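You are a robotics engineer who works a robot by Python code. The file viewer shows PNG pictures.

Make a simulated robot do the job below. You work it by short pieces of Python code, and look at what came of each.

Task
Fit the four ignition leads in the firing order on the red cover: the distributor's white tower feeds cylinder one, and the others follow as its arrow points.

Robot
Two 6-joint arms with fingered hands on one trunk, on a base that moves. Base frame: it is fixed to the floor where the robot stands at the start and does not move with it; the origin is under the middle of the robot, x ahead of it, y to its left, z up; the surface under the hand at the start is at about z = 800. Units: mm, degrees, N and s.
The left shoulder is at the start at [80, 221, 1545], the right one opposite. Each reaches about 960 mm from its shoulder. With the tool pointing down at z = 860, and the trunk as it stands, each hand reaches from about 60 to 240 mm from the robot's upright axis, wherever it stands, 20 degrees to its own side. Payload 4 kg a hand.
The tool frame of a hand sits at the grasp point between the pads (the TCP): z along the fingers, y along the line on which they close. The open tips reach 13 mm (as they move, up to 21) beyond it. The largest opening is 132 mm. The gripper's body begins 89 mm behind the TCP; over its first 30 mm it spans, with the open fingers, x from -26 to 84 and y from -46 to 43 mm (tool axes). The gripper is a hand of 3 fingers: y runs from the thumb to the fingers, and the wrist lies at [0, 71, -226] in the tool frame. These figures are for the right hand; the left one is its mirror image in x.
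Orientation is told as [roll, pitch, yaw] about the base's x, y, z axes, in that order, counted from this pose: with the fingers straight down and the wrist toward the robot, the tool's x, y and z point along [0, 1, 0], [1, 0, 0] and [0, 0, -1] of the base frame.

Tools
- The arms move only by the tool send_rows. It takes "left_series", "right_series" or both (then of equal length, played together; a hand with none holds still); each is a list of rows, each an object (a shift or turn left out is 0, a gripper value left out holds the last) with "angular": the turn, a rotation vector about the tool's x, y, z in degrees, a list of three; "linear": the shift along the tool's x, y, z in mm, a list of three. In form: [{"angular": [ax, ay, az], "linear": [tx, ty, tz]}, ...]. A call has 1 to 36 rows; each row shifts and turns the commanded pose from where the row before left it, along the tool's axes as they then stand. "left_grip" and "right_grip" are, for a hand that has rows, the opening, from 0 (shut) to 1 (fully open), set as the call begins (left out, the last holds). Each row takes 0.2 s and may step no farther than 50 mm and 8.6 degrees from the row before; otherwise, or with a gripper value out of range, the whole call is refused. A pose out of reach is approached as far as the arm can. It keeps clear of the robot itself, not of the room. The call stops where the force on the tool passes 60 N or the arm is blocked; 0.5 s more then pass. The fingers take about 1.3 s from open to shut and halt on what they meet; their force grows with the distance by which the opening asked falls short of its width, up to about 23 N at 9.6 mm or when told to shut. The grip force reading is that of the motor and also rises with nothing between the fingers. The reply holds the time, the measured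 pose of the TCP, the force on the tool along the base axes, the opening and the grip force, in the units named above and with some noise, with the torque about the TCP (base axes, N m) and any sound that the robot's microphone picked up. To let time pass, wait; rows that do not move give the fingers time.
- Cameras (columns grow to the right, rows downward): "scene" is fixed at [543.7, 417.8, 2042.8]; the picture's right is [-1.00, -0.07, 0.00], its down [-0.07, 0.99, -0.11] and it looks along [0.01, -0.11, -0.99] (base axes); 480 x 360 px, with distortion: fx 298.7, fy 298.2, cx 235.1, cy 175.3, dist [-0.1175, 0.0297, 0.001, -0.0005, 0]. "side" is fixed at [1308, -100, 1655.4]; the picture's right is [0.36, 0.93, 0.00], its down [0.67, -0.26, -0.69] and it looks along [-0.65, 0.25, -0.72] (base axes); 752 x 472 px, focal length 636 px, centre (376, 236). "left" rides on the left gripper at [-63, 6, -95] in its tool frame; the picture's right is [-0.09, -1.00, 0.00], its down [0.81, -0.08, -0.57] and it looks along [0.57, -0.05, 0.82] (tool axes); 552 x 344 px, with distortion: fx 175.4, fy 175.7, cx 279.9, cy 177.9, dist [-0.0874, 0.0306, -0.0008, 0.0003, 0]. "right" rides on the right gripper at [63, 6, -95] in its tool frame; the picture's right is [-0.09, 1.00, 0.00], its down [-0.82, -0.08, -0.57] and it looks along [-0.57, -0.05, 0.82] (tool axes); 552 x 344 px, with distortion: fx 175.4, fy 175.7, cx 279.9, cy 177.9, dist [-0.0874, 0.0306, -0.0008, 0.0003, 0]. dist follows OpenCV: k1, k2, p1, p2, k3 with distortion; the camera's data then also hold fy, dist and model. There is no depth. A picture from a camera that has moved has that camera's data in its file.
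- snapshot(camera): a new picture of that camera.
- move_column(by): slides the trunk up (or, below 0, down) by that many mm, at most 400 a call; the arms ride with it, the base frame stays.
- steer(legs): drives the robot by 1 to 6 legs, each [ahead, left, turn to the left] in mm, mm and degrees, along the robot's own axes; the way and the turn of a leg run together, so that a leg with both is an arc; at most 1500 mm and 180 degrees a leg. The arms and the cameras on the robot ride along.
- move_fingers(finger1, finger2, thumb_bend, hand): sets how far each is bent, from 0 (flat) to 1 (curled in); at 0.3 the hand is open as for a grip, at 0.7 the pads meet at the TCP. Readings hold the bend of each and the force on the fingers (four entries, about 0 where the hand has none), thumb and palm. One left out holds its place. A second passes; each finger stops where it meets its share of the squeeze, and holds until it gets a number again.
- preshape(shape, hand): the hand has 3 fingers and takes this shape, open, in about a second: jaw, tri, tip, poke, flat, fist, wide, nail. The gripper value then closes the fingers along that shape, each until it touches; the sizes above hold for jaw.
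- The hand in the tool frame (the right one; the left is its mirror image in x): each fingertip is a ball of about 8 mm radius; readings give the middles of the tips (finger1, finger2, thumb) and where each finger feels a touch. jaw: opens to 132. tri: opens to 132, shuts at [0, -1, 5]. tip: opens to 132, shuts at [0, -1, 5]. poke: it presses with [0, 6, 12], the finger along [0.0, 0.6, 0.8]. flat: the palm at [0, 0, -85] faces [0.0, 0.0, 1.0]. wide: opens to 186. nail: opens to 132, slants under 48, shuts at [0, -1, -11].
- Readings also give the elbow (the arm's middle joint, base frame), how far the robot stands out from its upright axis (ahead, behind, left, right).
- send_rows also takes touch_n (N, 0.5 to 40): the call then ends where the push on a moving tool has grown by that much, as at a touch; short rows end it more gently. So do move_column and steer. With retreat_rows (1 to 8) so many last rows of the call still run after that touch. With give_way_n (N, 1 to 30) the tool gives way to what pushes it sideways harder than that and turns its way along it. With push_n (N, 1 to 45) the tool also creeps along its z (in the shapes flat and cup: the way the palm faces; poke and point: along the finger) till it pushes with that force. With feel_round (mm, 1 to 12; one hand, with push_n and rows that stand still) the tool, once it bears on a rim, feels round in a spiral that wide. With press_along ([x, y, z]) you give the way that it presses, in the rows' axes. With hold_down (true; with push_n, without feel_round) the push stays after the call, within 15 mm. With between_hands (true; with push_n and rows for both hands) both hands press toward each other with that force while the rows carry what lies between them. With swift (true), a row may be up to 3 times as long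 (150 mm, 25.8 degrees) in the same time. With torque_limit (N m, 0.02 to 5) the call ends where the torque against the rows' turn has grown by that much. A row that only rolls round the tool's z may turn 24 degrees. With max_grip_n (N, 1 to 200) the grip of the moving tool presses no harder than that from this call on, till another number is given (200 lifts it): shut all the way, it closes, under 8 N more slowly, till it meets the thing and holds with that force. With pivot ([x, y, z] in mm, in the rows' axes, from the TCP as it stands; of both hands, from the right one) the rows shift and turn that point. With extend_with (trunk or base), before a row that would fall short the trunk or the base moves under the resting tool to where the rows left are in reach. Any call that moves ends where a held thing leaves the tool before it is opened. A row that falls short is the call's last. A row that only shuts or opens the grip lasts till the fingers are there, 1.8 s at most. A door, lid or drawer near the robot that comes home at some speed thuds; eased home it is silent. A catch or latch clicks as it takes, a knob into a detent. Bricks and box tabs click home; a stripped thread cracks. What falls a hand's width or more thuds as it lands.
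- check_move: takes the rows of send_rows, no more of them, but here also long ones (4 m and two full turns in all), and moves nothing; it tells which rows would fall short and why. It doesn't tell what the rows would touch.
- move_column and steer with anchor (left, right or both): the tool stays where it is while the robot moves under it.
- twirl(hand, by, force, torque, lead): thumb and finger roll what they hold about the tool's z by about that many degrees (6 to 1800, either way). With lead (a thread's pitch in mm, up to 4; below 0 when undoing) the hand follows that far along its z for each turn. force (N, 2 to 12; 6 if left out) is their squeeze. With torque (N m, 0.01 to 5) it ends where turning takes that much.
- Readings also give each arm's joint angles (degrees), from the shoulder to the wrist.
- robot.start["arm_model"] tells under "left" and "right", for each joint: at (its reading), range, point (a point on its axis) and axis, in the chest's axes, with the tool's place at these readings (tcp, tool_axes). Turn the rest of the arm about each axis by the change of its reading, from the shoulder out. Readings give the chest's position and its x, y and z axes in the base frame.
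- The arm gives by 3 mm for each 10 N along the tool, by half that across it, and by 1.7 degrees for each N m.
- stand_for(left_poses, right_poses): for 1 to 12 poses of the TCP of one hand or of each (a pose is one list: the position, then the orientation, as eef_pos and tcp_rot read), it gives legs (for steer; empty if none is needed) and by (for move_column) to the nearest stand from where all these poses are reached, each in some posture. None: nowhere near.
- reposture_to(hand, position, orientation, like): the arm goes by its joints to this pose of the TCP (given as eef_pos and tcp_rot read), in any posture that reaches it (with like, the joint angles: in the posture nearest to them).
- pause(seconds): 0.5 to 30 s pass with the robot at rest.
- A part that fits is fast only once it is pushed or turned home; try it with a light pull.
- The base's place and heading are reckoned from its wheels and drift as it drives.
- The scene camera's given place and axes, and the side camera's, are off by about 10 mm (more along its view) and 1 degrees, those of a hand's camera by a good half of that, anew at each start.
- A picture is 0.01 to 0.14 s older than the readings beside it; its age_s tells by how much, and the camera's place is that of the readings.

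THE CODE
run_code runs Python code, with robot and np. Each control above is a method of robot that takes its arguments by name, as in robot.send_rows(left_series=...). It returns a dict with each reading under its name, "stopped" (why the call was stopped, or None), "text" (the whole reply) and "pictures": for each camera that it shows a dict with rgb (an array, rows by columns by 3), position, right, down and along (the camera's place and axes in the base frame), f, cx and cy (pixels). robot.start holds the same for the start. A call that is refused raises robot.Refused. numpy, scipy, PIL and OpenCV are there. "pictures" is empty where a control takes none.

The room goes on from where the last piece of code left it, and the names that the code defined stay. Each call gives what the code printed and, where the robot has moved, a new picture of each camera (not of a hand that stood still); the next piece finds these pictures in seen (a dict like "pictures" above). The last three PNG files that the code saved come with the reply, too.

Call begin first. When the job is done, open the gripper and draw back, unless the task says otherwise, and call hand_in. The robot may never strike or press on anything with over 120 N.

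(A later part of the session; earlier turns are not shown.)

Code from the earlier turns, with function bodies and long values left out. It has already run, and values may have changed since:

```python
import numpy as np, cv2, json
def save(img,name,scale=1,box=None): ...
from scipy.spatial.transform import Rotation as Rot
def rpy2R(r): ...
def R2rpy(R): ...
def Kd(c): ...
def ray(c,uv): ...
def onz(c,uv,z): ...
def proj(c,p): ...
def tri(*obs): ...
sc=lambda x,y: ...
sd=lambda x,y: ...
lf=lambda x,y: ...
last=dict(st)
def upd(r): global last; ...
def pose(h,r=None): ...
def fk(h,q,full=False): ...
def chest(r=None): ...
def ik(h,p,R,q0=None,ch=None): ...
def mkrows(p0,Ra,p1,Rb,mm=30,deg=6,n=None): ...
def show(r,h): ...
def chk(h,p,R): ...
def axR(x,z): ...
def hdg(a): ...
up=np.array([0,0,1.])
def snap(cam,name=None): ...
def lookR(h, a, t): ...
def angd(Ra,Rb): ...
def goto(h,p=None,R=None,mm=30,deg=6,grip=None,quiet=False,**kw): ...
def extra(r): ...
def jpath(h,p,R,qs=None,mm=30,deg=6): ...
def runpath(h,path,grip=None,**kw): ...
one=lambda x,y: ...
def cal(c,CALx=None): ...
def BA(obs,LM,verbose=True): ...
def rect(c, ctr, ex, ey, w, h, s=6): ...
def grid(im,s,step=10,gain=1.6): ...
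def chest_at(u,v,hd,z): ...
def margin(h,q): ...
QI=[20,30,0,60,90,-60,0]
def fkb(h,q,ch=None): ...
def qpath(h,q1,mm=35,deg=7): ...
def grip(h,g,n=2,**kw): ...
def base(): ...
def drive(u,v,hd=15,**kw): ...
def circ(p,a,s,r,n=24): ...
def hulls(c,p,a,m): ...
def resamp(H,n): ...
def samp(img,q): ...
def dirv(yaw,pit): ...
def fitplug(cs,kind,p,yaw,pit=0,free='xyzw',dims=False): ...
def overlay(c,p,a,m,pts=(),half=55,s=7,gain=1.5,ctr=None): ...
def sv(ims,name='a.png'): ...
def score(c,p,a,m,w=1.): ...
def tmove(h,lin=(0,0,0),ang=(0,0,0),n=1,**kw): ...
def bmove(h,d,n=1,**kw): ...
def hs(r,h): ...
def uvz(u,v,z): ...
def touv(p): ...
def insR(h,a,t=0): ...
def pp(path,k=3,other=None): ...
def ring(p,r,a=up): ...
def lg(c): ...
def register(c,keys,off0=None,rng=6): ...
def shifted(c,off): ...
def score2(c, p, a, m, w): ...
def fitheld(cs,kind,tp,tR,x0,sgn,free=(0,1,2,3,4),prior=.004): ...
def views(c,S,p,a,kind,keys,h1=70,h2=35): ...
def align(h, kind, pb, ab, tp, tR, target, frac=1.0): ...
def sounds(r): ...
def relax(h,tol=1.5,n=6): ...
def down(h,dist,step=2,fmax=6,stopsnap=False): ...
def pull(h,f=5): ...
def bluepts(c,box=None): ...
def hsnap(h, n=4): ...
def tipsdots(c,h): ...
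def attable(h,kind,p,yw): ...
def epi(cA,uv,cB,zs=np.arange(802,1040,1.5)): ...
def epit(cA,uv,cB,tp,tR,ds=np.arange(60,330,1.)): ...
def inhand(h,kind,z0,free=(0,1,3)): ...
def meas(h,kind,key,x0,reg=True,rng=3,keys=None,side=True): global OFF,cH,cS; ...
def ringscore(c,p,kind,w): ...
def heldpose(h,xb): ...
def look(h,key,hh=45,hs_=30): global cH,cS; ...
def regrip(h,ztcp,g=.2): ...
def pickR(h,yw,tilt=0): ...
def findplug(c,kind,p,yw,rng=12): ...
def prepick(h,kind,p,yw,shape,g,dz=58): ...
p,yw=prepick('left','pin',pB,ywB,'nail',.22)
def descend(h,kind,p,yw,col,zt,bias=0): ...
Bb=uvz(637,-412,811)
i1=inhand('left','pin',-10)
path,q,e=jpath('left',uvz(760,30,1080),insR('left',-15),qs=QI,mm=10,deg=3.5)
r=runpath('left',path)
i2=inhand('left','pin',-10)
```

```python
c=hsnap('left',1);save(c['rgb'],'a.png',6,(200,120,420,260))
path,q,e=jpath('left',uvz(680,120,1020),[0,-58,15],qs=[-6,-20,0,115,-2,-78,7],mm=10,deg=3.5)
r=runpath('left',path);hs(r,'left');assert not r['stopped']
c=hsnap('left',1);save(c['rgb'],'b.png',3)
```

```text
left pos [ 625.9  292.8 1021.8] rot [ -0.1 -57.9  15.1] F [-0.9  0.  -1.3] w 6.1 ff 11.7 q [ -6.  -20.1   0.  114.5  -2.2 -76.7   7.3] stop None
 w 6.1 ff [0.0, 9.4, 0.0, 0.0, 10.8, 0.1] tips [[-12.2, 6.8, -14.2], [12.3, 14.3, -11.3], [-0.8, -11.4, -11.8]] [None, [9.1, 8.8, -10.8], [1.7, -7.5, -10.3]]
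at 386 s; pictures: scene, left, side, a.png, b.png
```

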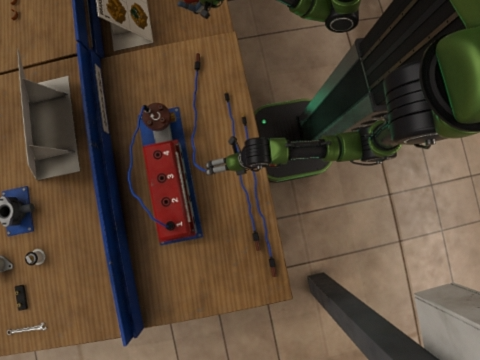

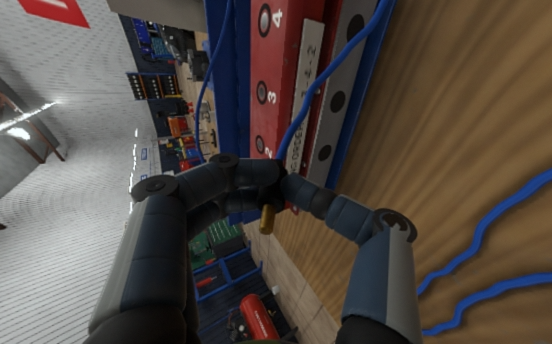

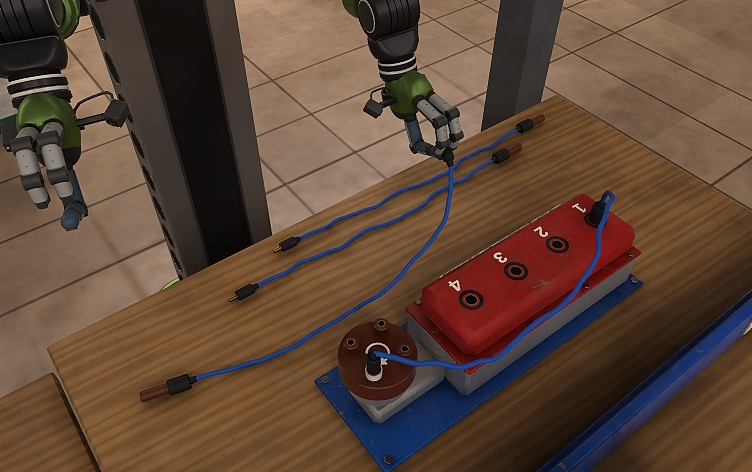

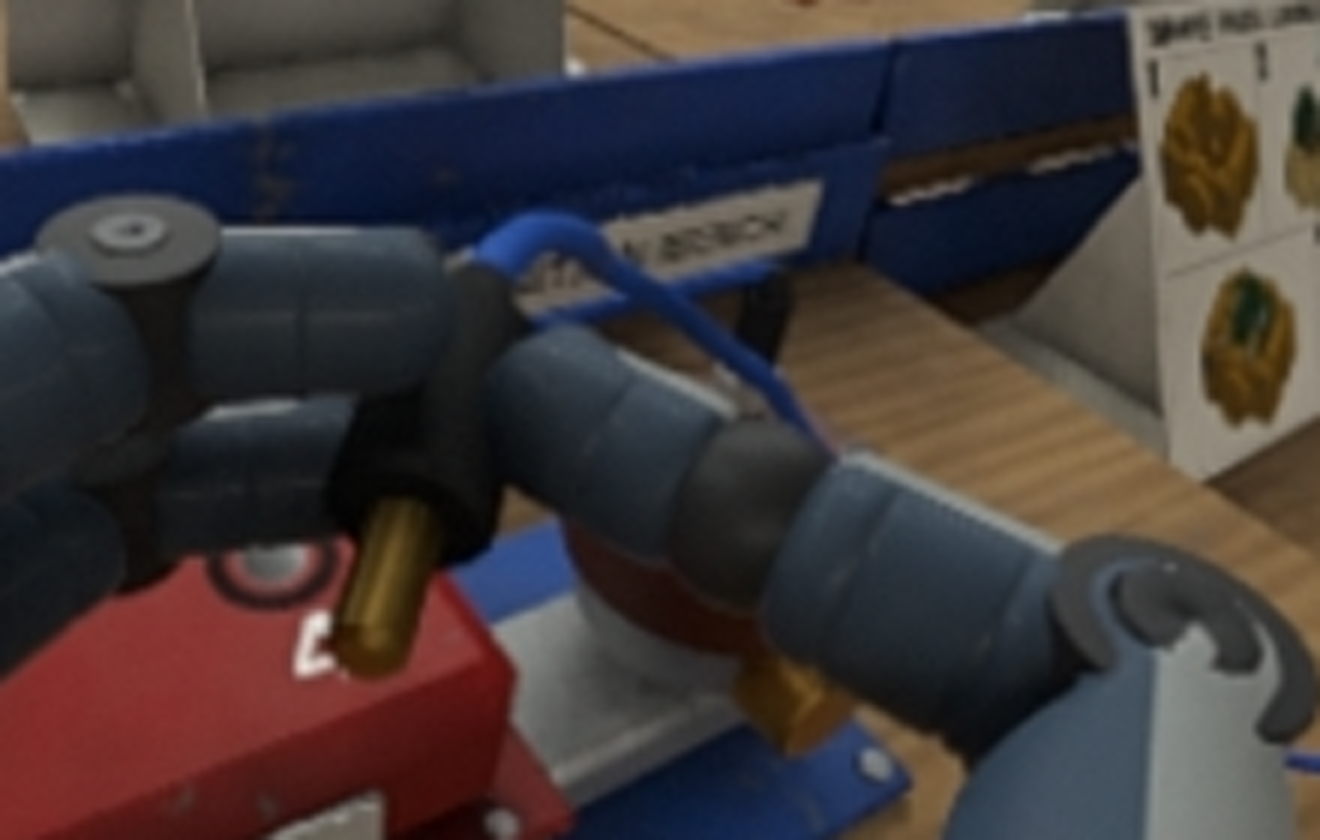

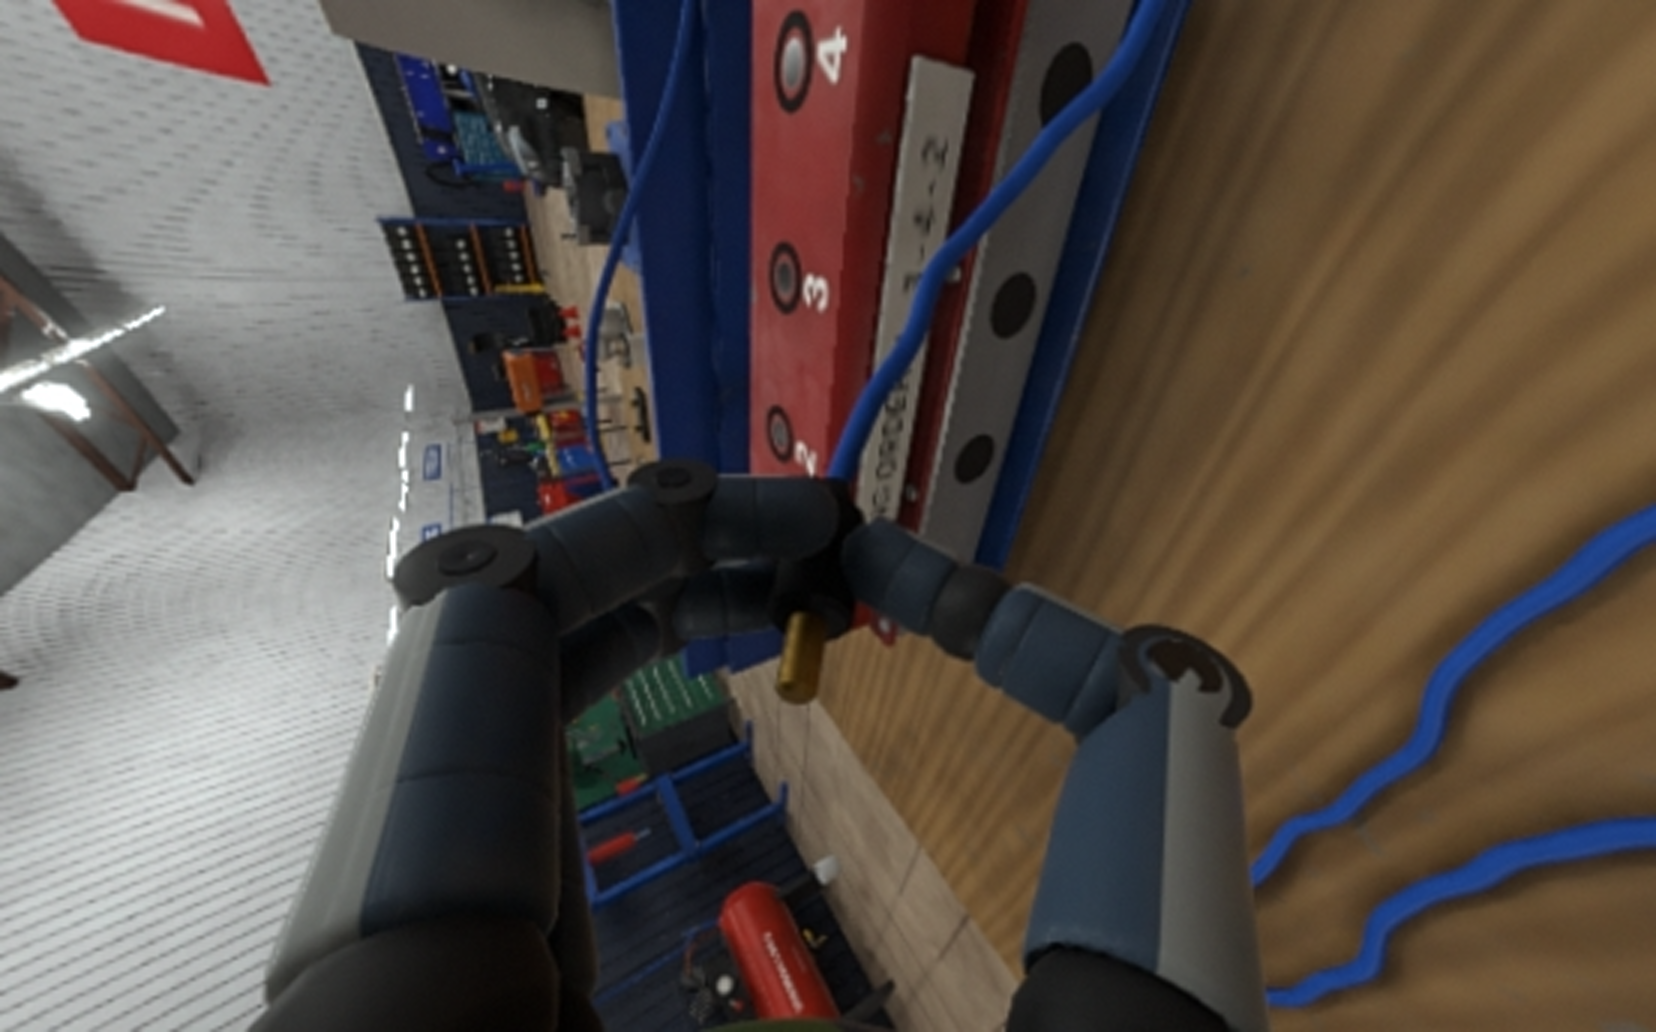

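```python
path,q,e=jpath('left',uvz(655,200,855),[0,-7,14],qs=[5,9,0,65,-3,-108,-5],mm=10,deg=3);print(q,e);pp(path,5)
assert e<1 and min(a[2] for a,_ in path)>845
r=runpath('left',path);hs(r,'left')
r=upd(robot.move_column(by=-22));hs(r,'left')
r=goto('left',uvz(655,205,806),[0,-1,14],mm=2,touch_n=2);hs(r,'left')
c=hsnap('left',1)
r=grip('left',.22,6,max_grip_n=200)
r=goto('left',uvz(655,205,835),[0,-3,14],mm=4)
c2=hsnap('left',1);sv([cv2.resize(x['rgb'],None,fx=1.6,fy=1.6) for x in(c,c2)])
```

```text
[   7.6   10.7    0.    63.3   -4.2 -106.9   -7.5] 1.4274899120278985e-12
  uvz [ 680.7  121.2 1021.8] x [-25.9  96.6  -0.1] z [ 81.8  21.9 -53.2] 
  uvz [684.9 133.4 977.5] x [-25.9  96.5   2.9] z [ 73.6  21.6 -64.2] 
  uvz [685.3 148.6 932.8] x [-25.3  96.6   5. ] z [ 62.1  20.2 -75.8] 
  uvz [679.5 168.  890. ] x [-24.3  96.8   5.5] z [ 45.3  16.3 -87.6] 
  uvz [665.2 189.3 861. ] x [-23.8  97.1   2.8] z [ 23.8   8.6 -96.7] 
  uvz [655. 200. 855.] x [-24.2  97.    0. ] z [ 11.8   2.9 -99.3] 
left pos [581.5 362.3 855. ] rot [-0.1 -7.  13.9] F [0.7 0.7 0. ] w 5.8 ff 12.5 q [   7.3    9.7    0.    64.9   -4.2 -107.3   -7.4] stop None
 w 5.8 ff [0.0, 11.0, 0.0, 0.0, 11.1, 0.0] tips [[-11.8, 4.5, -14.1], [12.3, 14.3, -11.3], [-0.8, -11.4, -11.8]] [None, [8.9, 8.9, -10.2], [2.2, -6.2, -10.7]]
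 w 5.9 ff [0.0, 11.5, 0.0, 0.1, 11.4, 0.0] tips [[-11.8, 4.5, -14.1], [12.3, 14.3, -11.3], [-0.8, -11.4, -11.8]] [None, [9.1, 9.2, -9.8], [2.0, -5.9, -11.4]]
left pos [581.2 363.2 825.8] rot [ 0.  -5.5 13.9] F [0.2 1.1 0.5] w 5.7 ff 10.6 q [   7.5   11.5    0.    61.    -4.4 -106.6   -7.5] stop stopped in row 5 (left hand): the force on the tool changed by as much as was asked; the commanded pose now lies on the row's line, as far along as the tool got
 w 5.7 ff [4.3, 9.0, 0.0, 0.0, 8.6, 0.0] tips [[-11.8, 4.5, -14.1], [12.3, 14.3, -11.3], [0.0, -12.3, -11.1]] [[-7.1, 1.9, -7.6], [8.6, 8.7, -7.9], [2.0, -5.7, -11.1]]
left pos [578.1 365.9 834.6] rot [-0.1 -2.8 13.9] F [ 0.1  0.6 -0.1] w 28.4 ff 0.0 q [   7.8   12.9    0.    60.1   -5.1 -109.9   -8. ] stop None
at 402 s; pictures: scene, right, left, side, a.png
```

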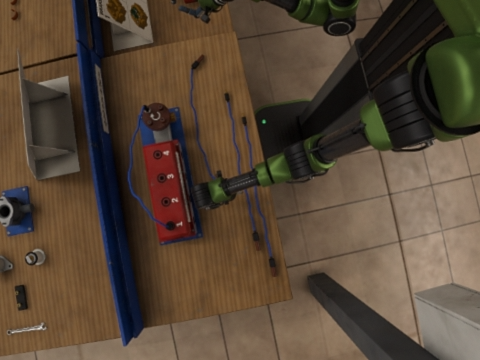

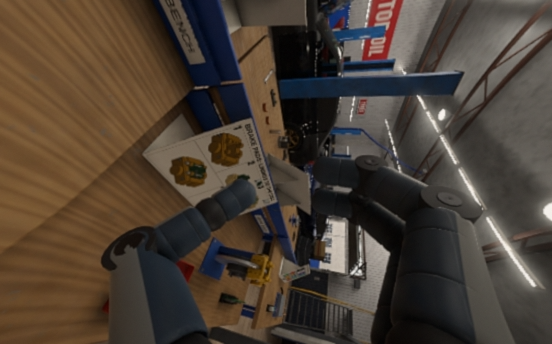

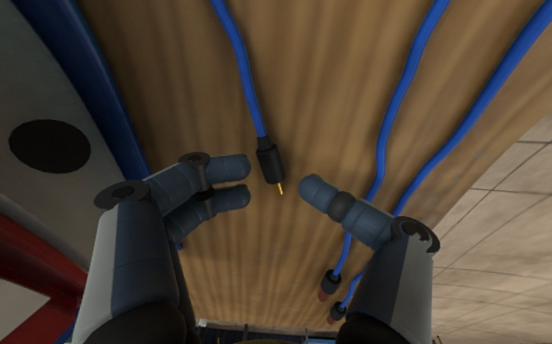

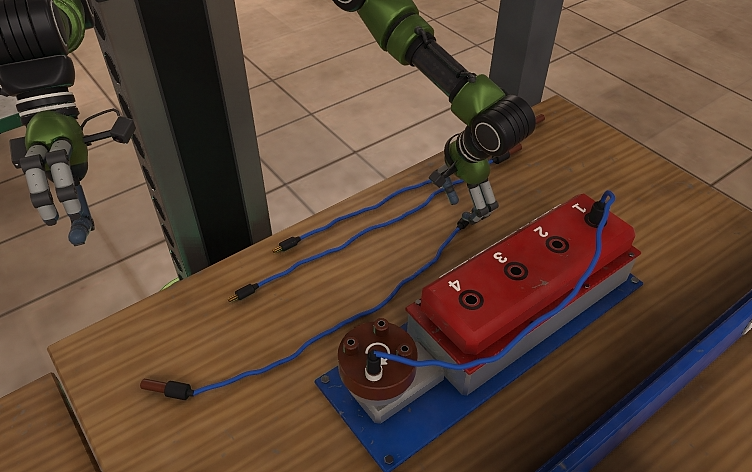

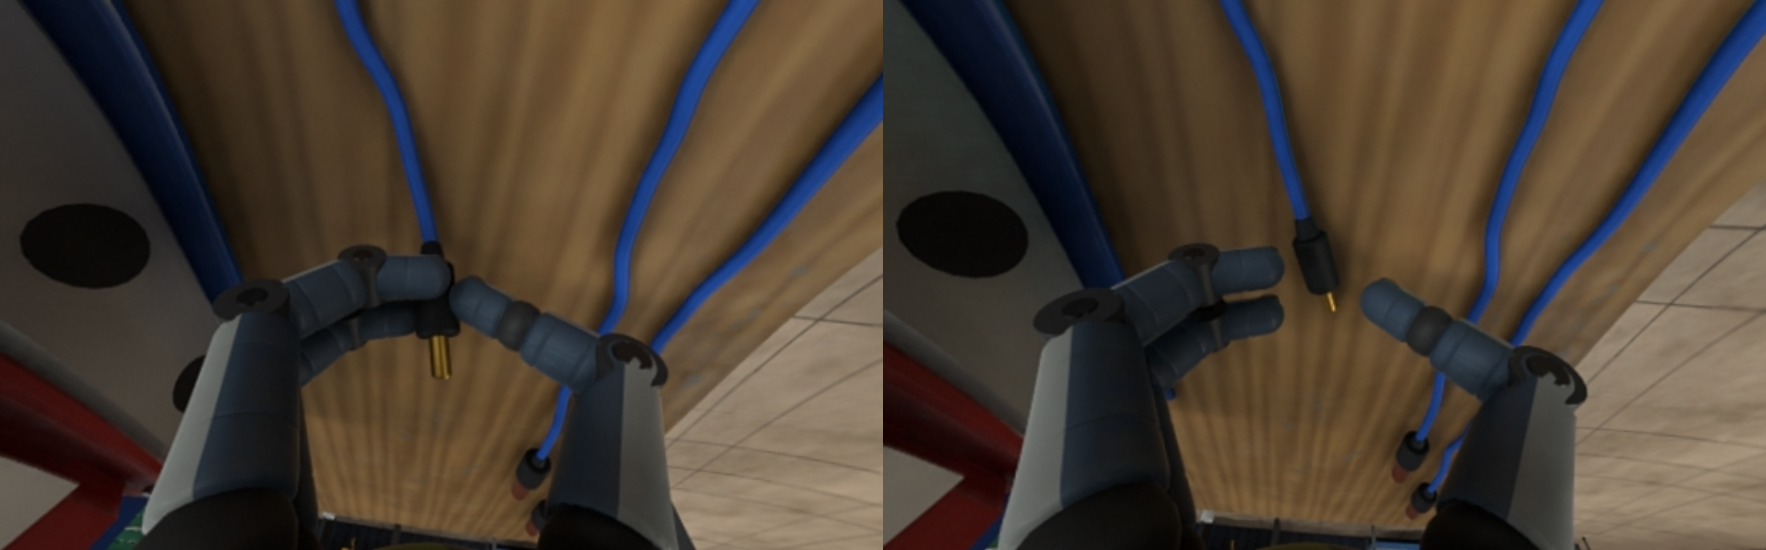

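```python
c=hsnap('left');p=onz(c,(270,160),808.5)
p,yw,pt,m,s=findplug(c,'pin',p,125,rng=6);print(p,touv(p),yw,s)
def ikpath(h,wps,ch=None,q=None,n=6):
    q=np.array(last[h+'_joint angles']) if q is None else q
    for (a,A),(b,B) in zip(wps[:-1],wps[1:]):
        rv=Rot.from_matrix(A.T@B).as_rotvec();mm_=99;ee=0;dq=0
        for s in np.linspace(0,1,n+1)[1:]:
            q2,e=ik(h,a+(b-a)*s,A@Rot.from_rotvec(rv*s).as_matrix(),q,ch);dq=max(dq,np.abs(q2-q).max());q=q2;mm_=min(mm_,margin(h,q));ee=max(ee,e)
        print(touv(b),q,'margin',round(mm_),'err',round(ee,1),'dq',round(dq))
def rollR(h,a,r):
    # tool z level along heading a; r=0: plug level, r=90: plug pointing down
    s=-1 if h=='left' else 1;r=np.radians(r)
    return axR(hdg(a+90)*np.cos(r)+s*up*np.sin(r),hdg(a))
ch=(chest()[0]+[0,0,22],chest()[1])
ikpath('left',[(uvz(690,90,1020),rpy2R([0,-58,15])),(uvz(705,50,1020),rollR('left',12,10)),(uvz(720,-10,1020),rollR('left',10,45)),(uvz(735,-70,1030),rollR('left',5,90)),(uvz(820,-100,1030),rollR('left',-15,90))],ch,np.array([-6,-20,0,115,-2,-78,7.]))
p4,yw4=descend('left','pin',p,yw,0,798,bias=0)
```

```text
[580.1 373.7 808.5] [657.1 210.9 808.5] 120.17315747234579 0.5454451492343582
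[ 705.   50. 1020.] [-19.5 -21.4   0.   96.1 -16.8 -25.4  34.1] margin 36 err 0.0 dq 9
[ 720.  -10. 1020.] [-21.1 -16.9   0.   89.3  50.6 -15.7  -3.1] margin 45 err 0.0 dq 15
[ 735.  -70. 1030.] [-23.1  -9.4   0.   75.4 129.9 -34.7 -45.4] margin 34 err 0.0 dq 19
[ 820. -100. 1030.] [-10.2  10.1   0.   53.2 105.2 -62.4 -30.3] margin 39 err 0.0 dq 7
left pos [582.  375.7 821.2] rot [-0.2 -0.3 30.2] F [ 0.3 -0.3  0. ] w 28.4 ff 0.0 q [  11.    18.     0.    49.7    3.7 -107.2    5. ] stop None
[581.  374.3 808.5] 121.3032877776774 0.49570166852597997
left pos [579.9 373.  806.1] rot [ 0.1  0.3 31.3] F [-0.4  0.8  0.2] w 28.4 ff 0.0 q [  11.1   20.     0.    43.8    4.2 -103.8    5.8] stop None
left pos [580.5 375.4 799.1] rot [ 0.1  0.3 31.3] F [0.7 0.1 0.3] w 29.0 ff 0.1 q [  11.2   21.7    0.    39.6    4.  -101.4    5.5] stop stopped in row 8 (left hand): the force on the tool changed by as much as was asked; the commanded pose now lies on the row's line, as far along as the tool got
 w 29.0 ff [0.0, 0.0, 0.1, 0.1, 0.2, 0.0] tips [[-12.1, 21.7, -10.5], [12.3, 23.2, -9.9], [-0.1, -23.8, -11.9]] None
plug [580.3 373.4 808.5] 121.2115888955338 in tool [-1.5 -1.6 -9.2] [100.    0.1   0.2] tcp [580.9 375.5 799.3]
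at 408 s; pictures: scene, left, side, a.png
```

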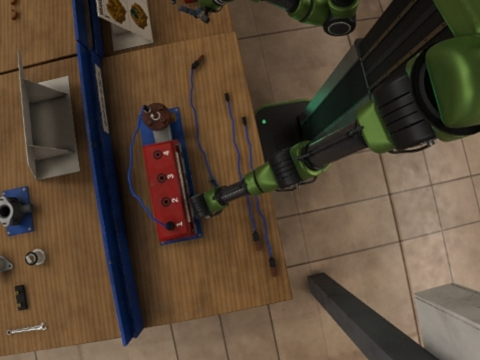

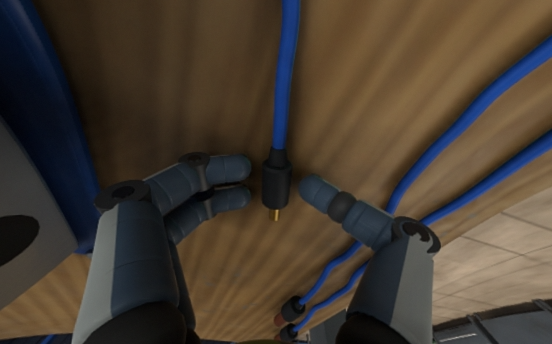

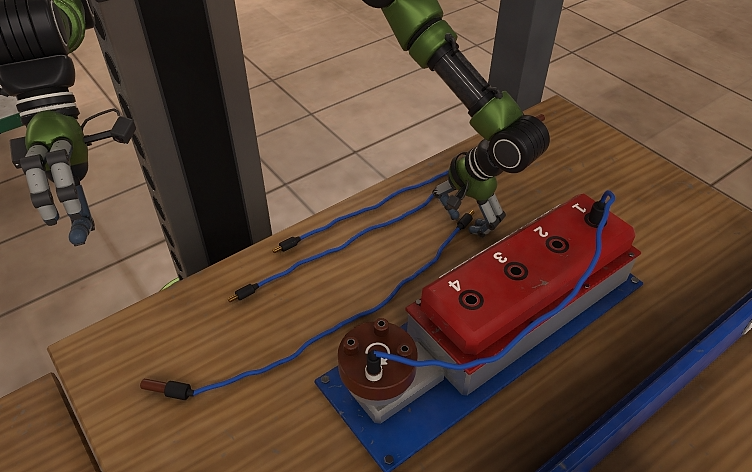

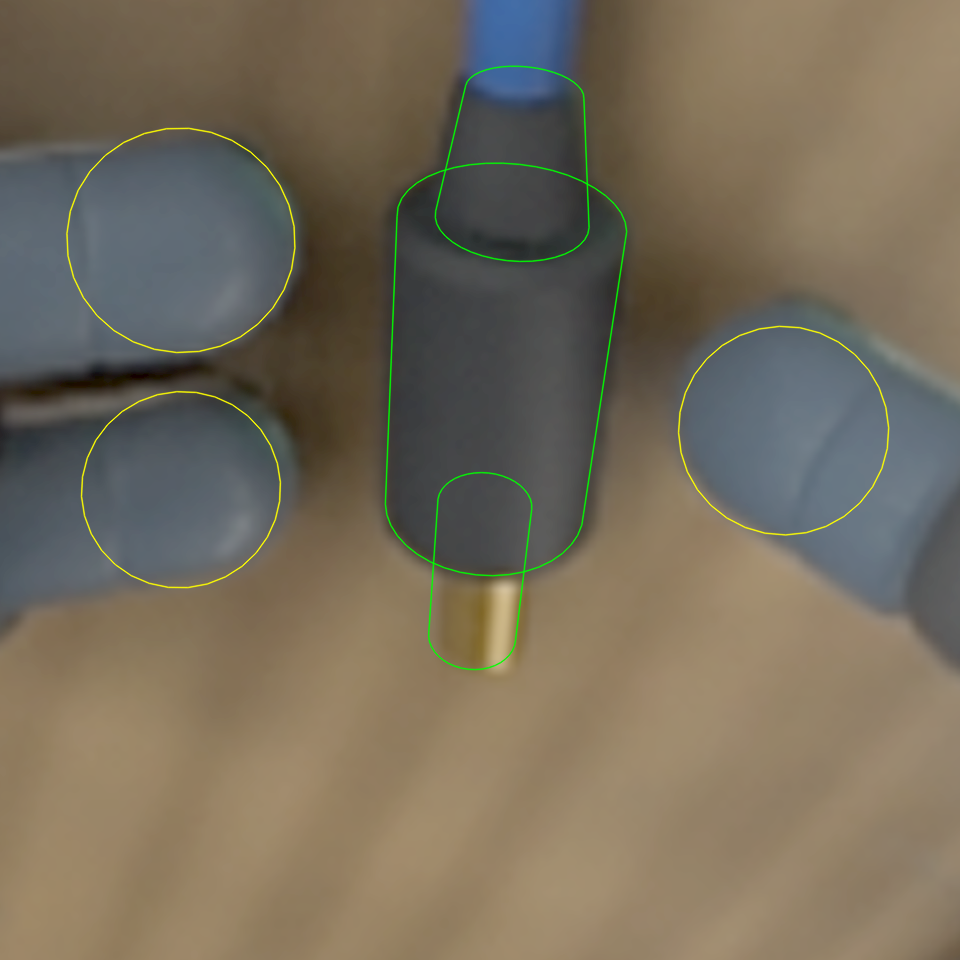

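```python
r=tmove('left',(-.6,-1.3,-.3))
r=grip('left',0,6,max_grip_n=5,push_n=3);show(r,'left');hs(r,'left')
r=upd(robot.move_column(by=10));hs(r,'left')
r=grip('left',0,2,max_grip_n=12);i1=inhand('left','pin',-10)
r=grip('left',0,3,max_grip_n=200);upd(robot.pause(seconds=1));i2=inhand('left','pin',-10)
r=upd(robot.move_column(by=12));upd(robot.pause(seconds=6));i3=inhand('left','pin',-10);sv([i1,i2,i3]);print(last['chest position'])
```

```text
left pos [578.4 371.7 798. ] rot [-0.3  0.1 31.3] F [-0.7 -0.7  1.8] w 14.2 ff 4.5 q [  11.2   21.     0.    40.5    4.2 -101.3    5.5] stop None
 w 14.2 ff [2.5, 2.7, 0.0, 0.1, 7.2, 0.0] tips [[-11.9, 15.1, -10.5], [11.3, 13.7, -10.6], [-0.3, -16.4, -13.5]] [[-11.9, 8.6, -11.4], [10.9, 8.2, -12.0], [0.4, -10.2, -9.2]]
 w 14.1 ff [2.0, 2.3, 0.0, 0.1, 4.5, 0.1] tips [[-11.9, 15.1, -10.5], [11.3, 13.7, -10.6], [0.3, -15.6, -12.3]] [[-12.8, 9.2, -11.5], [11.3, 8.5, -12.6], [-0.2, -8.7, -11.2]]
inhand [  0.1  -1.1 -10.    1.6   0. ] w 13.7 [5.2, 4.5, 0.0, 0.1, 9.6, 0.1] [[-12.0, 13.7, -10.9], [11.3, 13.7, -10.6], [-0.5, -15.1, -13.1]] [[-12.2, 8.8, -11.5], [11.9, 7.7, -11.8], [-0.6, -9.3, -11.8]]
inhand [  0.6  -0.9 -10.    1.4   0. ] w 13.6 [9.3, 9.3, 0.0, 0.0, 18.4, 0.0] [[-12.0, 13.2, -11.4], [11.3, 13.7, -10.6], [-0.1, -14.1, -13.6]] [[-12.3, 9.2, -13.1], [11.1, 8.3, -12.4], [0.0, -7.1, -11.3]]
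inhand [  0.7  -0.9 -10.    0.8   0. ] w 13.7 [9.2, 9.8, 0.0, 0.0, 18.9, 0.0] [[-12.0, 13.2, -11.4], [11.5, 12.9, -11.4], [-0.1, -14.1, -13.6]] [[-12.3, 9.3, -12.3], [11.2, 8.1, -12.7], [-0.4, -7.5, -12.3]]
[208.0, -13.9, 1577.8]
at 421 s; pictures: scene, right, left, side, a.png
```

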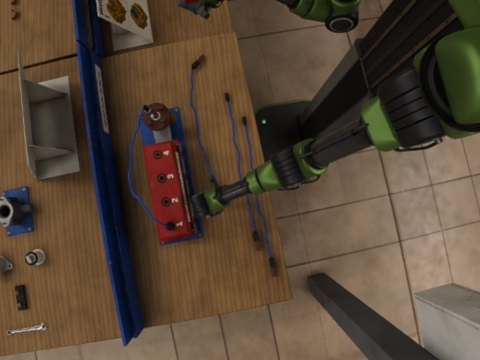

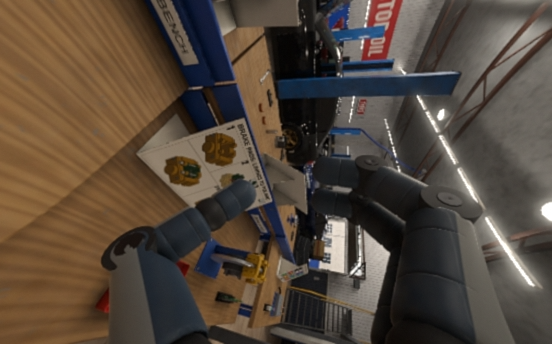

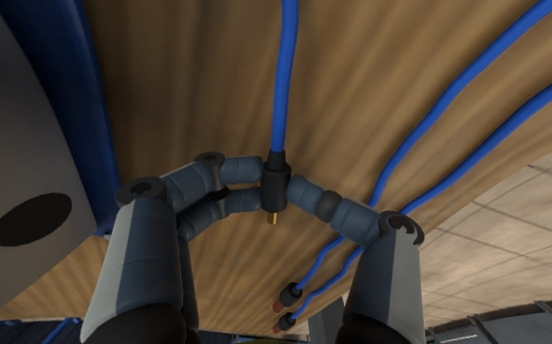

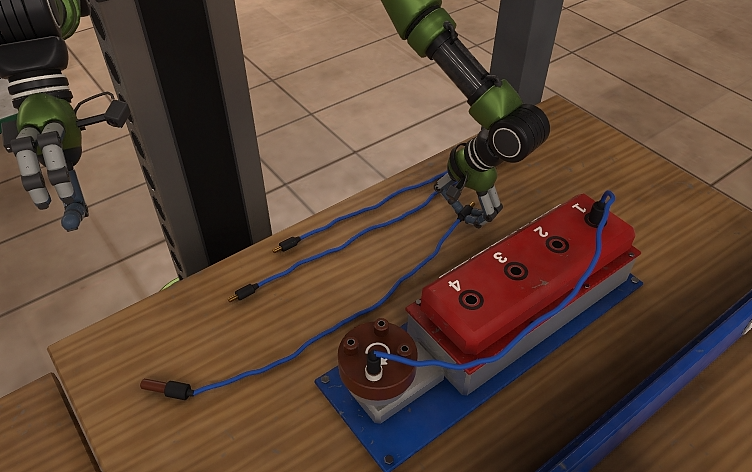

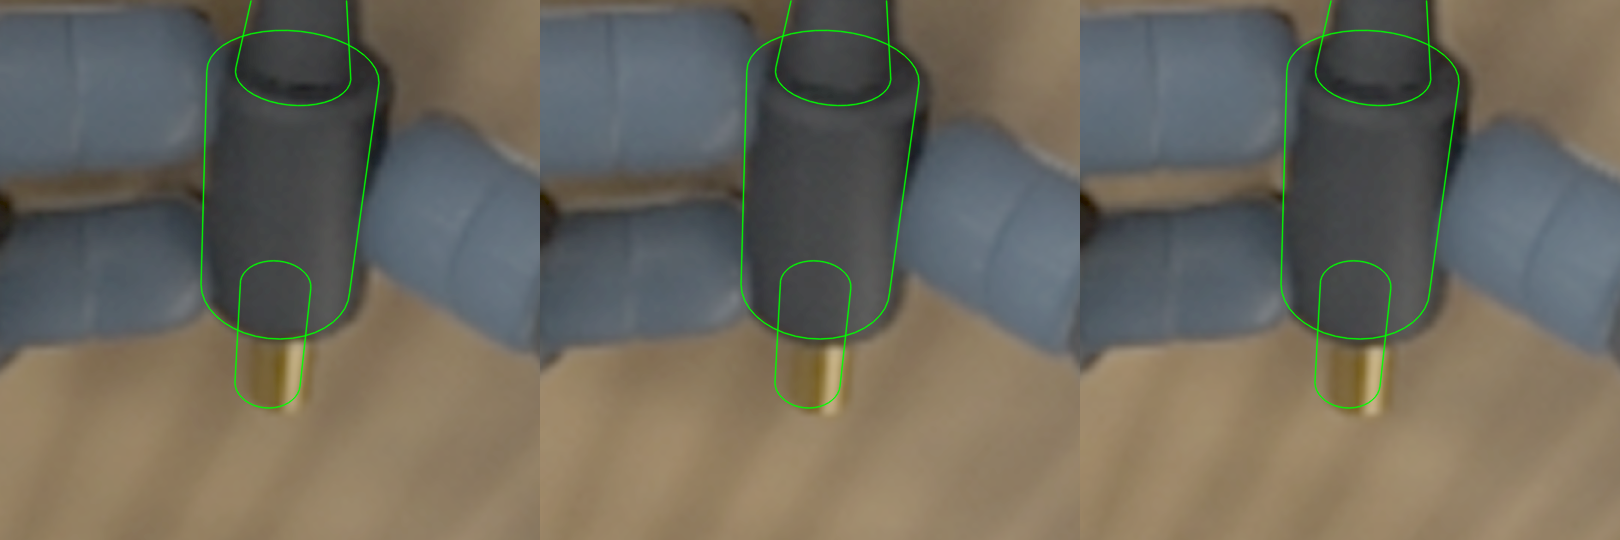

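```python
def held(h): 
    f=last[h+'_finger forces'];return min(f[0],f[1])>2.5
def rollR(h,a,r,t=0):
    s=-1 if h=='left' else 1;r=np.radians(r)
    return Rot.from_rotvec(hdg(a+90)*np.radians(t)).as_matrix()@axR(hdg(a+90)*np.cos(r)+s*up*np.sin(r),hdg(a))
ims=[]
r=goto('left',uvz(660,200,850),[0,-6,18],mm=6,deg=2)
path,q,e=jpath('left',uvz(690,110,1000),rollR('left',15,10,32),mm=10,deg=3);print(q,e);pp(path,6)
assert e<1 and min(a[2] for a,_ in path)>840 and max(touv(a)[0] for a,_ in path if a[2]<990)<735
r=runpath('left',path);ims.append(inhand('left','pin',-11,(0,1,3,4)));assert held('left')
r=goto('left',uvz(705,50,1010),rollR('left',12,30,12),mm=10,deg=3);ims.append(inhand('left','pin',-11,(0,1,3,4)));assert held('left')
r=goto('left',uvz(718,-10,1015),rollR('left',8,55,5),mm=10,deg=3);ims.append(inhand('left','pin',-11,(0,1,3,4)));sv(ims)
```

```text
left pos [585.6 362.7 850. ] rot [-0.1 -5.8 18.1] F [0.3 0.  0.3] w 13.7 ff 22.6 q [   7.7   12.     0.    61.1   -2.1 -107.2   -3.6] stop None
[ -5.3 -18.3   0.  109.3   4.6 -72.1  12.3] 3.96666444905013e-13
  uvz [659.5 198.8 850. ] x [-31.1  95.1  -0.2] z [  9.7   3.  -99.5] 
  uvz [681.5 170.1 866.1] x [-32.5  94.6   0.5] z [ 37.4  13.4 -91.8] 
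  uvz [692.9 141.5 912.1] x [-34.4  93.8  -3.8] z [ 60.8  19.2 -77. ] 
  uvz [693.2 120.9 964.3] x [-34.8  93.2 -10.1] z [ 75.2  21.4 -62.3] 
  uvz [ 690.  110. 1000.] x [-34.4  92.7 -14.7] z [ 81.9  21.9 -53. ] 
left pos [ 638.9  285.9 1002. ] rot [-15.  -56.6  33. ] F [-0.1 -0.1  0.3] w 13.7 ff 22.9 q [ -5.7 -18.4   0.  109.9   4.2 -72.6  12.7] stop None
inhand [ -0.5  -1.  -11.    0.4  -1.5] w 13.7 [9.3, 10.2, 0.0, 0.0, 19.3, 0.1] [[-12.0, 13.2, -11.4], [11.5, 12.9, -11.4], [-0.1, -14.1, -13.6]] [[-11.9, 8.3, -13.0], [10.9, 8.0, -12.2], [-0.4, -7.8, -12.2]]
left pos [ 665.5  230.5 1009.7] rot [-67.5 -57.8  82.4] F [ 0.6  0.1 -0.7] w 13.2 ff 22.7 q [-13.1 -21.8   0.  101.2  19.4 -36.5  16.4] stop None
inhand [ -0.5  -1.2 -11.    0.5  -3. ] w 13.2 [9.2, 10.5, 0.1, 0.0, 19.7, 0.0] [[-12.0, 13.2, -11.4], [11.5, 12.9, -11.4], [-0.1, -14.1, -13.6]] [[-10.9, 8.6, -12.4], [12.8, 7.9, -11.8], [0.6, -7.9, -13.1]]
left pos [ 698.6  176.2 1014.5] rot [-83.7 -35.   94.7] F [-0.1  0.7 -1. ] w 13.2 ff 22.9 q [-18.  -17.4   0.   91.1  62.6 -23.9  -6.4] stop None
inhand [ -0.7  -0.9 -11.    0.5  -6.2] w 13.2 [9.1, 10.7, 0.0, 0.1, 19.8, 0.1] [[-11.7, 12.8, -11.6], [11.5, 12.9, -11.4], [-0.1, -14.1, -13.6]] [[-11.1, 8.7, -12.2], [12.1, 7.9, -12.3], [0.5, -7.9, -13.0]]
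at 436 s; pictures: scene, left, side, a.png
```

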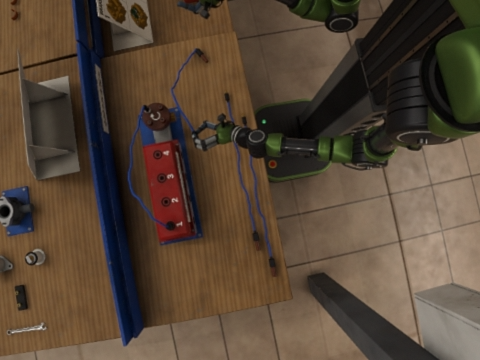

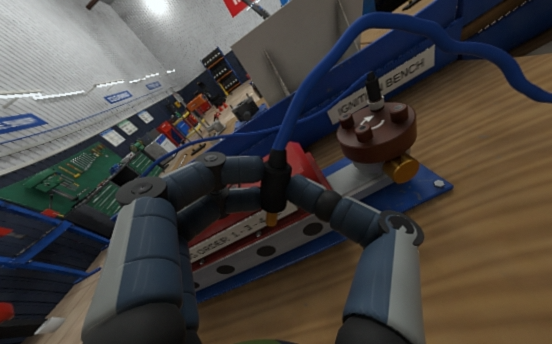

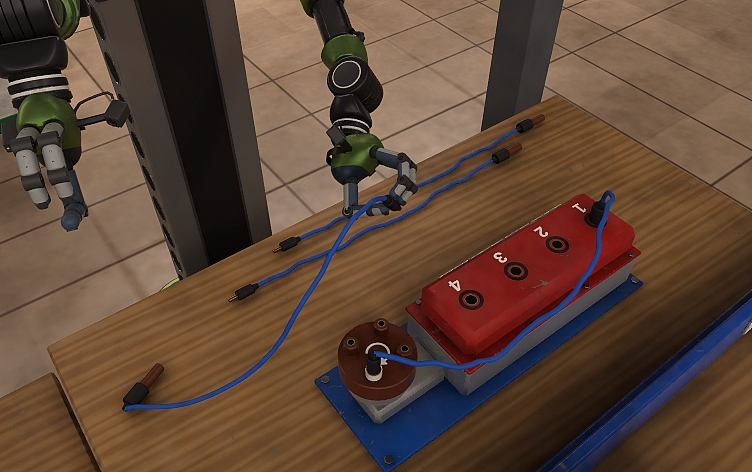

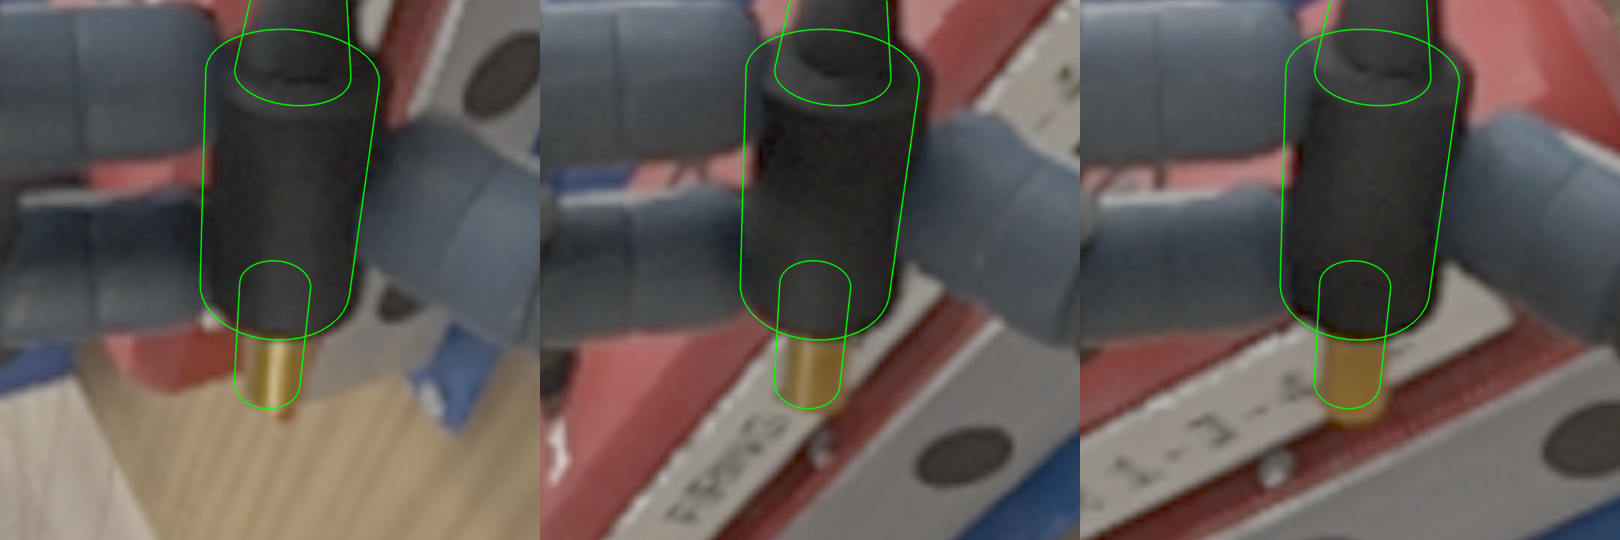

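```python
Sn=cal(snap('side'));Cn=cal(snap('scene'));c=hsnap('left',1)
def epi2(cA,uv,cB,zs=np.arange(802,1150,1.5),th=25):
    pts=np.array([onz(cA,uv,z) for z in zs]);col=samp(cB['rgb'].astype('f4'),proj(cB,pts))
    b=(col[:,2]-col[:,0]);idx=[i for i in range(1,len(b)-1) if b[i]>th and b[i]>=b[i-1] and b[i]>b[i+1]]
    return [(touv(pts[i]).round(0).tolist(),int(b[i])) for i in idx]
for uv in[(283,140),(298,105),(322,70),(345,42),(370,22),(410,22),(450,40),(490,55),(520,75),(548,98)]:print(uv,epi2(c,uv,Sn,th=50))
print('boot',touv(onz(Sn,(136,394),811)),touv(onz(Sn,(158,366),811)))
```

```text
(283, 140) [([1095.0, 7.0, 858.0], 63), ([981.0, -4.0, 912.0], 56), ([952.0, -6.0, 925.0], 103), ([746.0, -25.0, 1022.0], 63), ([714.0, -28.0, 1038.0], 90)]
(298, 105) [([1167.0, -82.0, 898.0], 50), ([1113.0, -78.0, 916.0], 56), ([997.0, -68.0, 955.0], 59), ([961.0, -65.0, 967.0], 98), ([755.0, -47.0, 1036.0], 70), ([719.0, -44.0, 1048.0], 81)]
(322, 70) [([1271.0, -214.0, 922.0], 50), ([1216.0, -199.0, 936.0], 55), ([1006.0, -141.0, 986.0], 68), ([945.0, -124.0, 1002.0], 103), ([729.0, -65.0, 1054.0], 91)]
(345, 42) [([1393.0, -363.0, 934.0], 51), ([1346.0, -343.0, 943.0], 56), ([1005.0, -198.0, 1008.0], 81), ([926.0, -164.0, 1022.0], 104), ([743.0, -86.0, 1057.0], 63)]
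(370, 22) [([1537.0, -546.0, 919.0], 55), ([1042.0, -270.0, 1006.0], 69), ([991.0, -241.0, 1015.0], 77), ([752.0, -107.0, 1057.0], 91)]
(410, 22) [([906.0, -244.0, 1002.0], 56), ([895.0, -236.0, 1004.0], 56), ([760.0, -136.0, 1042.0], 102), ([722.0, -108.0, 1052.0], 63)]
(450, 40) [([772.0, -174.0, 1010.0], 102), ([740.0, -144.0, 1026.0], 77), ([711.0, -117.0, 1039.0], 71)]
(490, 55) [([775.0, -210.0, 978.0], 103), ([727.0, -154.0, 1010.0], 70), ([702.0, -125.0, 1027.0], 60)]
(520, 75) [([775.0, -239.0, 942.0], 97), ([713.0, -155.0, 998.0], 66), ([692.0, -127.0, 1018.0], 79)]
(548, 98) [([765.0, -257.0, 908.0], 99), ([703.0, -158.0, 985.0], 80), ([683.0, -127.0, 1009.0], 78)]
boot [ 637.5 -420.4  811. ] [ 611.9 -375.1  811. ]
at 441 s; pictures: none, as the robot has not moved
```

```python
ikpath('left',[pose('left'),(uvz(790,-50,1025),rollR('left',10,75,3)),(uvz(850,-95,1020),insR('left',6))])
ims=[]
r=goto('left',uvz(790,-50,1025),rollR('left',10,75,3),mm=12,deg=3);ims.append(inhand('left','pin',-11,(0,1,3,4)));assert held('left')
r=goto('left',uvz(845,-95,1025),insR('left',6),mm=12,deg=3);ims.append(inhand('left','pin',-11,(0,1,3,4)));sv(ims)
c=hsnap('left',1);tp,tR=c['tcp']
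def onx(c,uv,x0=0):
    tp,tR=c['tcp'];o,v=ray(c,uv);o=tR.T@(o-tp);v=tR.T@v;return o+v*(x0-o[0])/v[0]
print([onx(c,uv).round(0).tolist() for uv in[(298,177),(330,193),(372,210),(400,213),(422,232)]])
```

```text
[ 790.  -50. 1025.] [-19.6  -4.7   0.   75.5 104.  -24.  -30. ] margin 51 err 0.0 dq 7
[ 850.  -95. 1020.] [-20.   10.9   0.   50.  132.4 -39.4 -49.6] margin 32 err 0.0 dq 6
left pos [ 777.5  153.4 1024.5] rot [-86.9 -15.   98.9] F [-0.2  0.8  0.2] w 12.6 ff 23.4 q [-20.3  -5.1   0.   76.3 103.3 -23.4 -29.3] stop None
inhand [ -0.4  -0.2 -11.    4.1 -19.1] w 12.6 [8.5, 11.5, 0.1, 0.0, 19.1, 0.0] [[-11.7, 12.8, -11.6], [11.0, 14.5, -10.6], [0.3, -12.7, -14.2]] [[-10.5, 8.3, -6.4], [10.4, 8.7, -11.8], [0.1, -8.3, -12.0]]
left pos [ 842.6  127.  1023.7] rot [-90.    0.1  96.1] F [ 0.1 -0.9 -0.5] w 12.1 ff 23.0 q [-20.8   8.5   0.   54.7 131.8 -37.4 -48.2] stop None
inhand [ -0.1  -0.2 -11.    3.3 -23.6] w 12.1 [7.7, 11.8, 0.1, 0.0, 19.2, 0.0] [[-11.8, 13.1, -11.0], [11.0, 14.5, -10.6], [0.3, -12.7, -14.2]] [[-10.5, 8.6, -4.8], [12.0, 9.7, -13.0], [0.4, -8.1, -11.6]]
[[0.0, -17.0, 1.0], [0.0, -35.0, -13.0], [0.0, -57.0, -26.0], [0.0, -74.0, -27.0], [0.0, -79.0, -40.0]]
at 451 s; pictures: scene, left, side, a.png
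```

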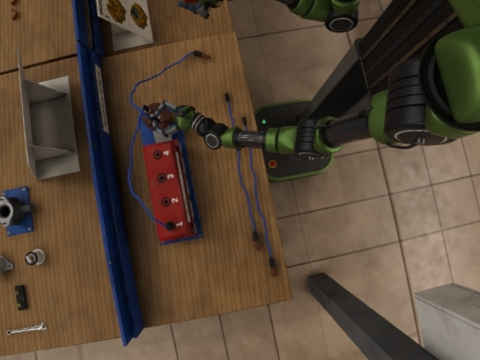

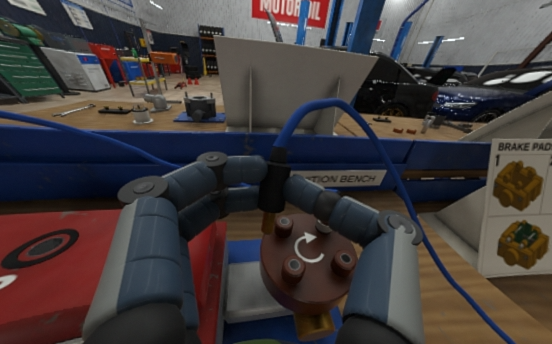

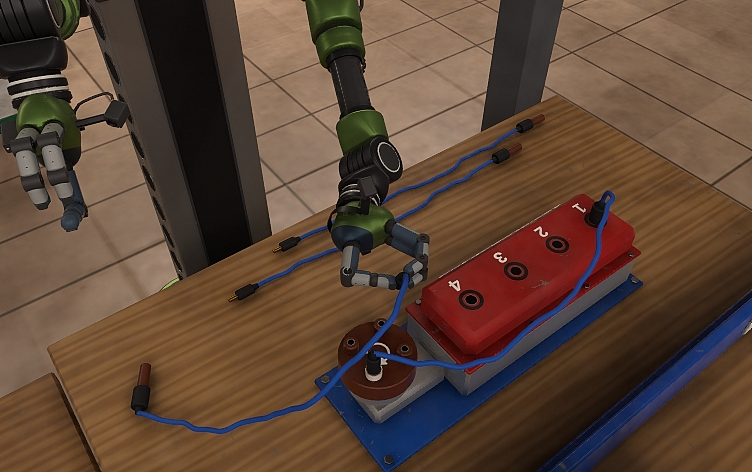

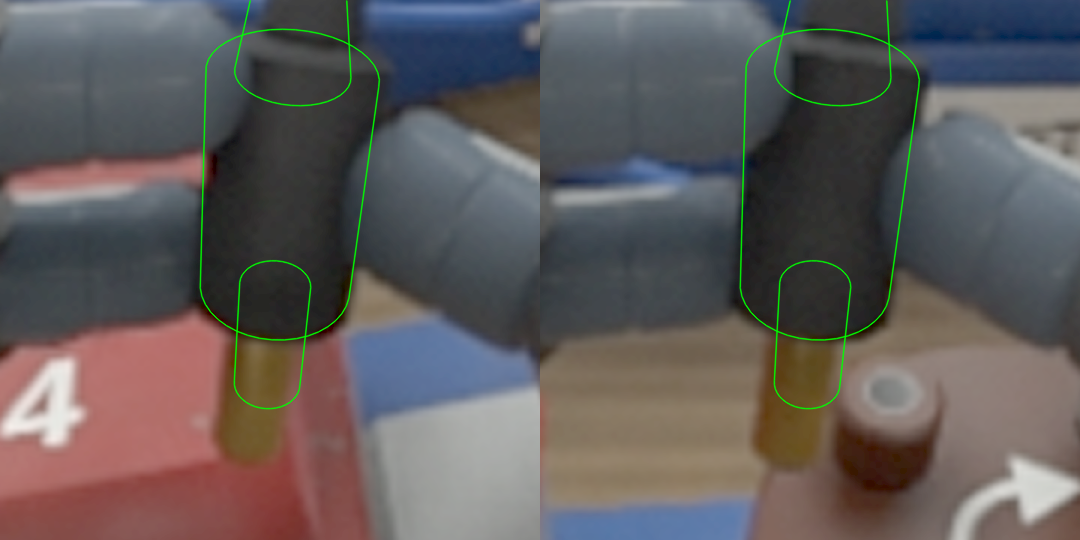

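```python
cH=hsnap('left');cS=cal(snap('side'));tp,tR=cH['tcp']
for k in['t2','t3','t4','c4']:print(k,register(cH,[k],off0=[2,0,0],rng=6))
OFF,_=register(cH,['t2','t3','t4'],off0=[2,0,0],rng=6);print(OFF)
pb,ab,xb=fitheld([cH,shifted(cS,OFF)],'pin',tp,tR,[0,-.3,-10.5,3,-22],1,prior=.001);print(xb,ab*100)
sv(views(cH,cS,pb,ab,'pin',['t2','t3','t4'],70,35));hs(last,'left')
```

```text
t2 (array([ 0.5, -1.8,  0. ]), np.float64(-0.00964517891407013))
t3 (array([ 0.8, -1.5,  0. ]), np.float64(0.18624186515808105))
t4 (array([ 0.2, -1.8,  0. ]), np.float64(0.007302150130271912))
c4 (array([-4.7, -5.2,  0. ]), np.float64(0.0378950834274292))
[ 0.6 -1.7  0. ]
[  1.5   0.   -9.2   2.6 -27.7] [-46.6  -1.4 -88.4]
 w 12.1 ff [7.7, 11.8, 0.1, 0.0, 19.2, 0.0] tips [[-11.8, 13.1, -11.0], [11.0, 14.5, -10.6], [0.3, -12.7, -14.2]] [[-10.5, 8.6, -4.8], [12.0, 9.7, -13.0], [0.4, -8.1, -11.6]]
at 451 s; pictures: a.png
```

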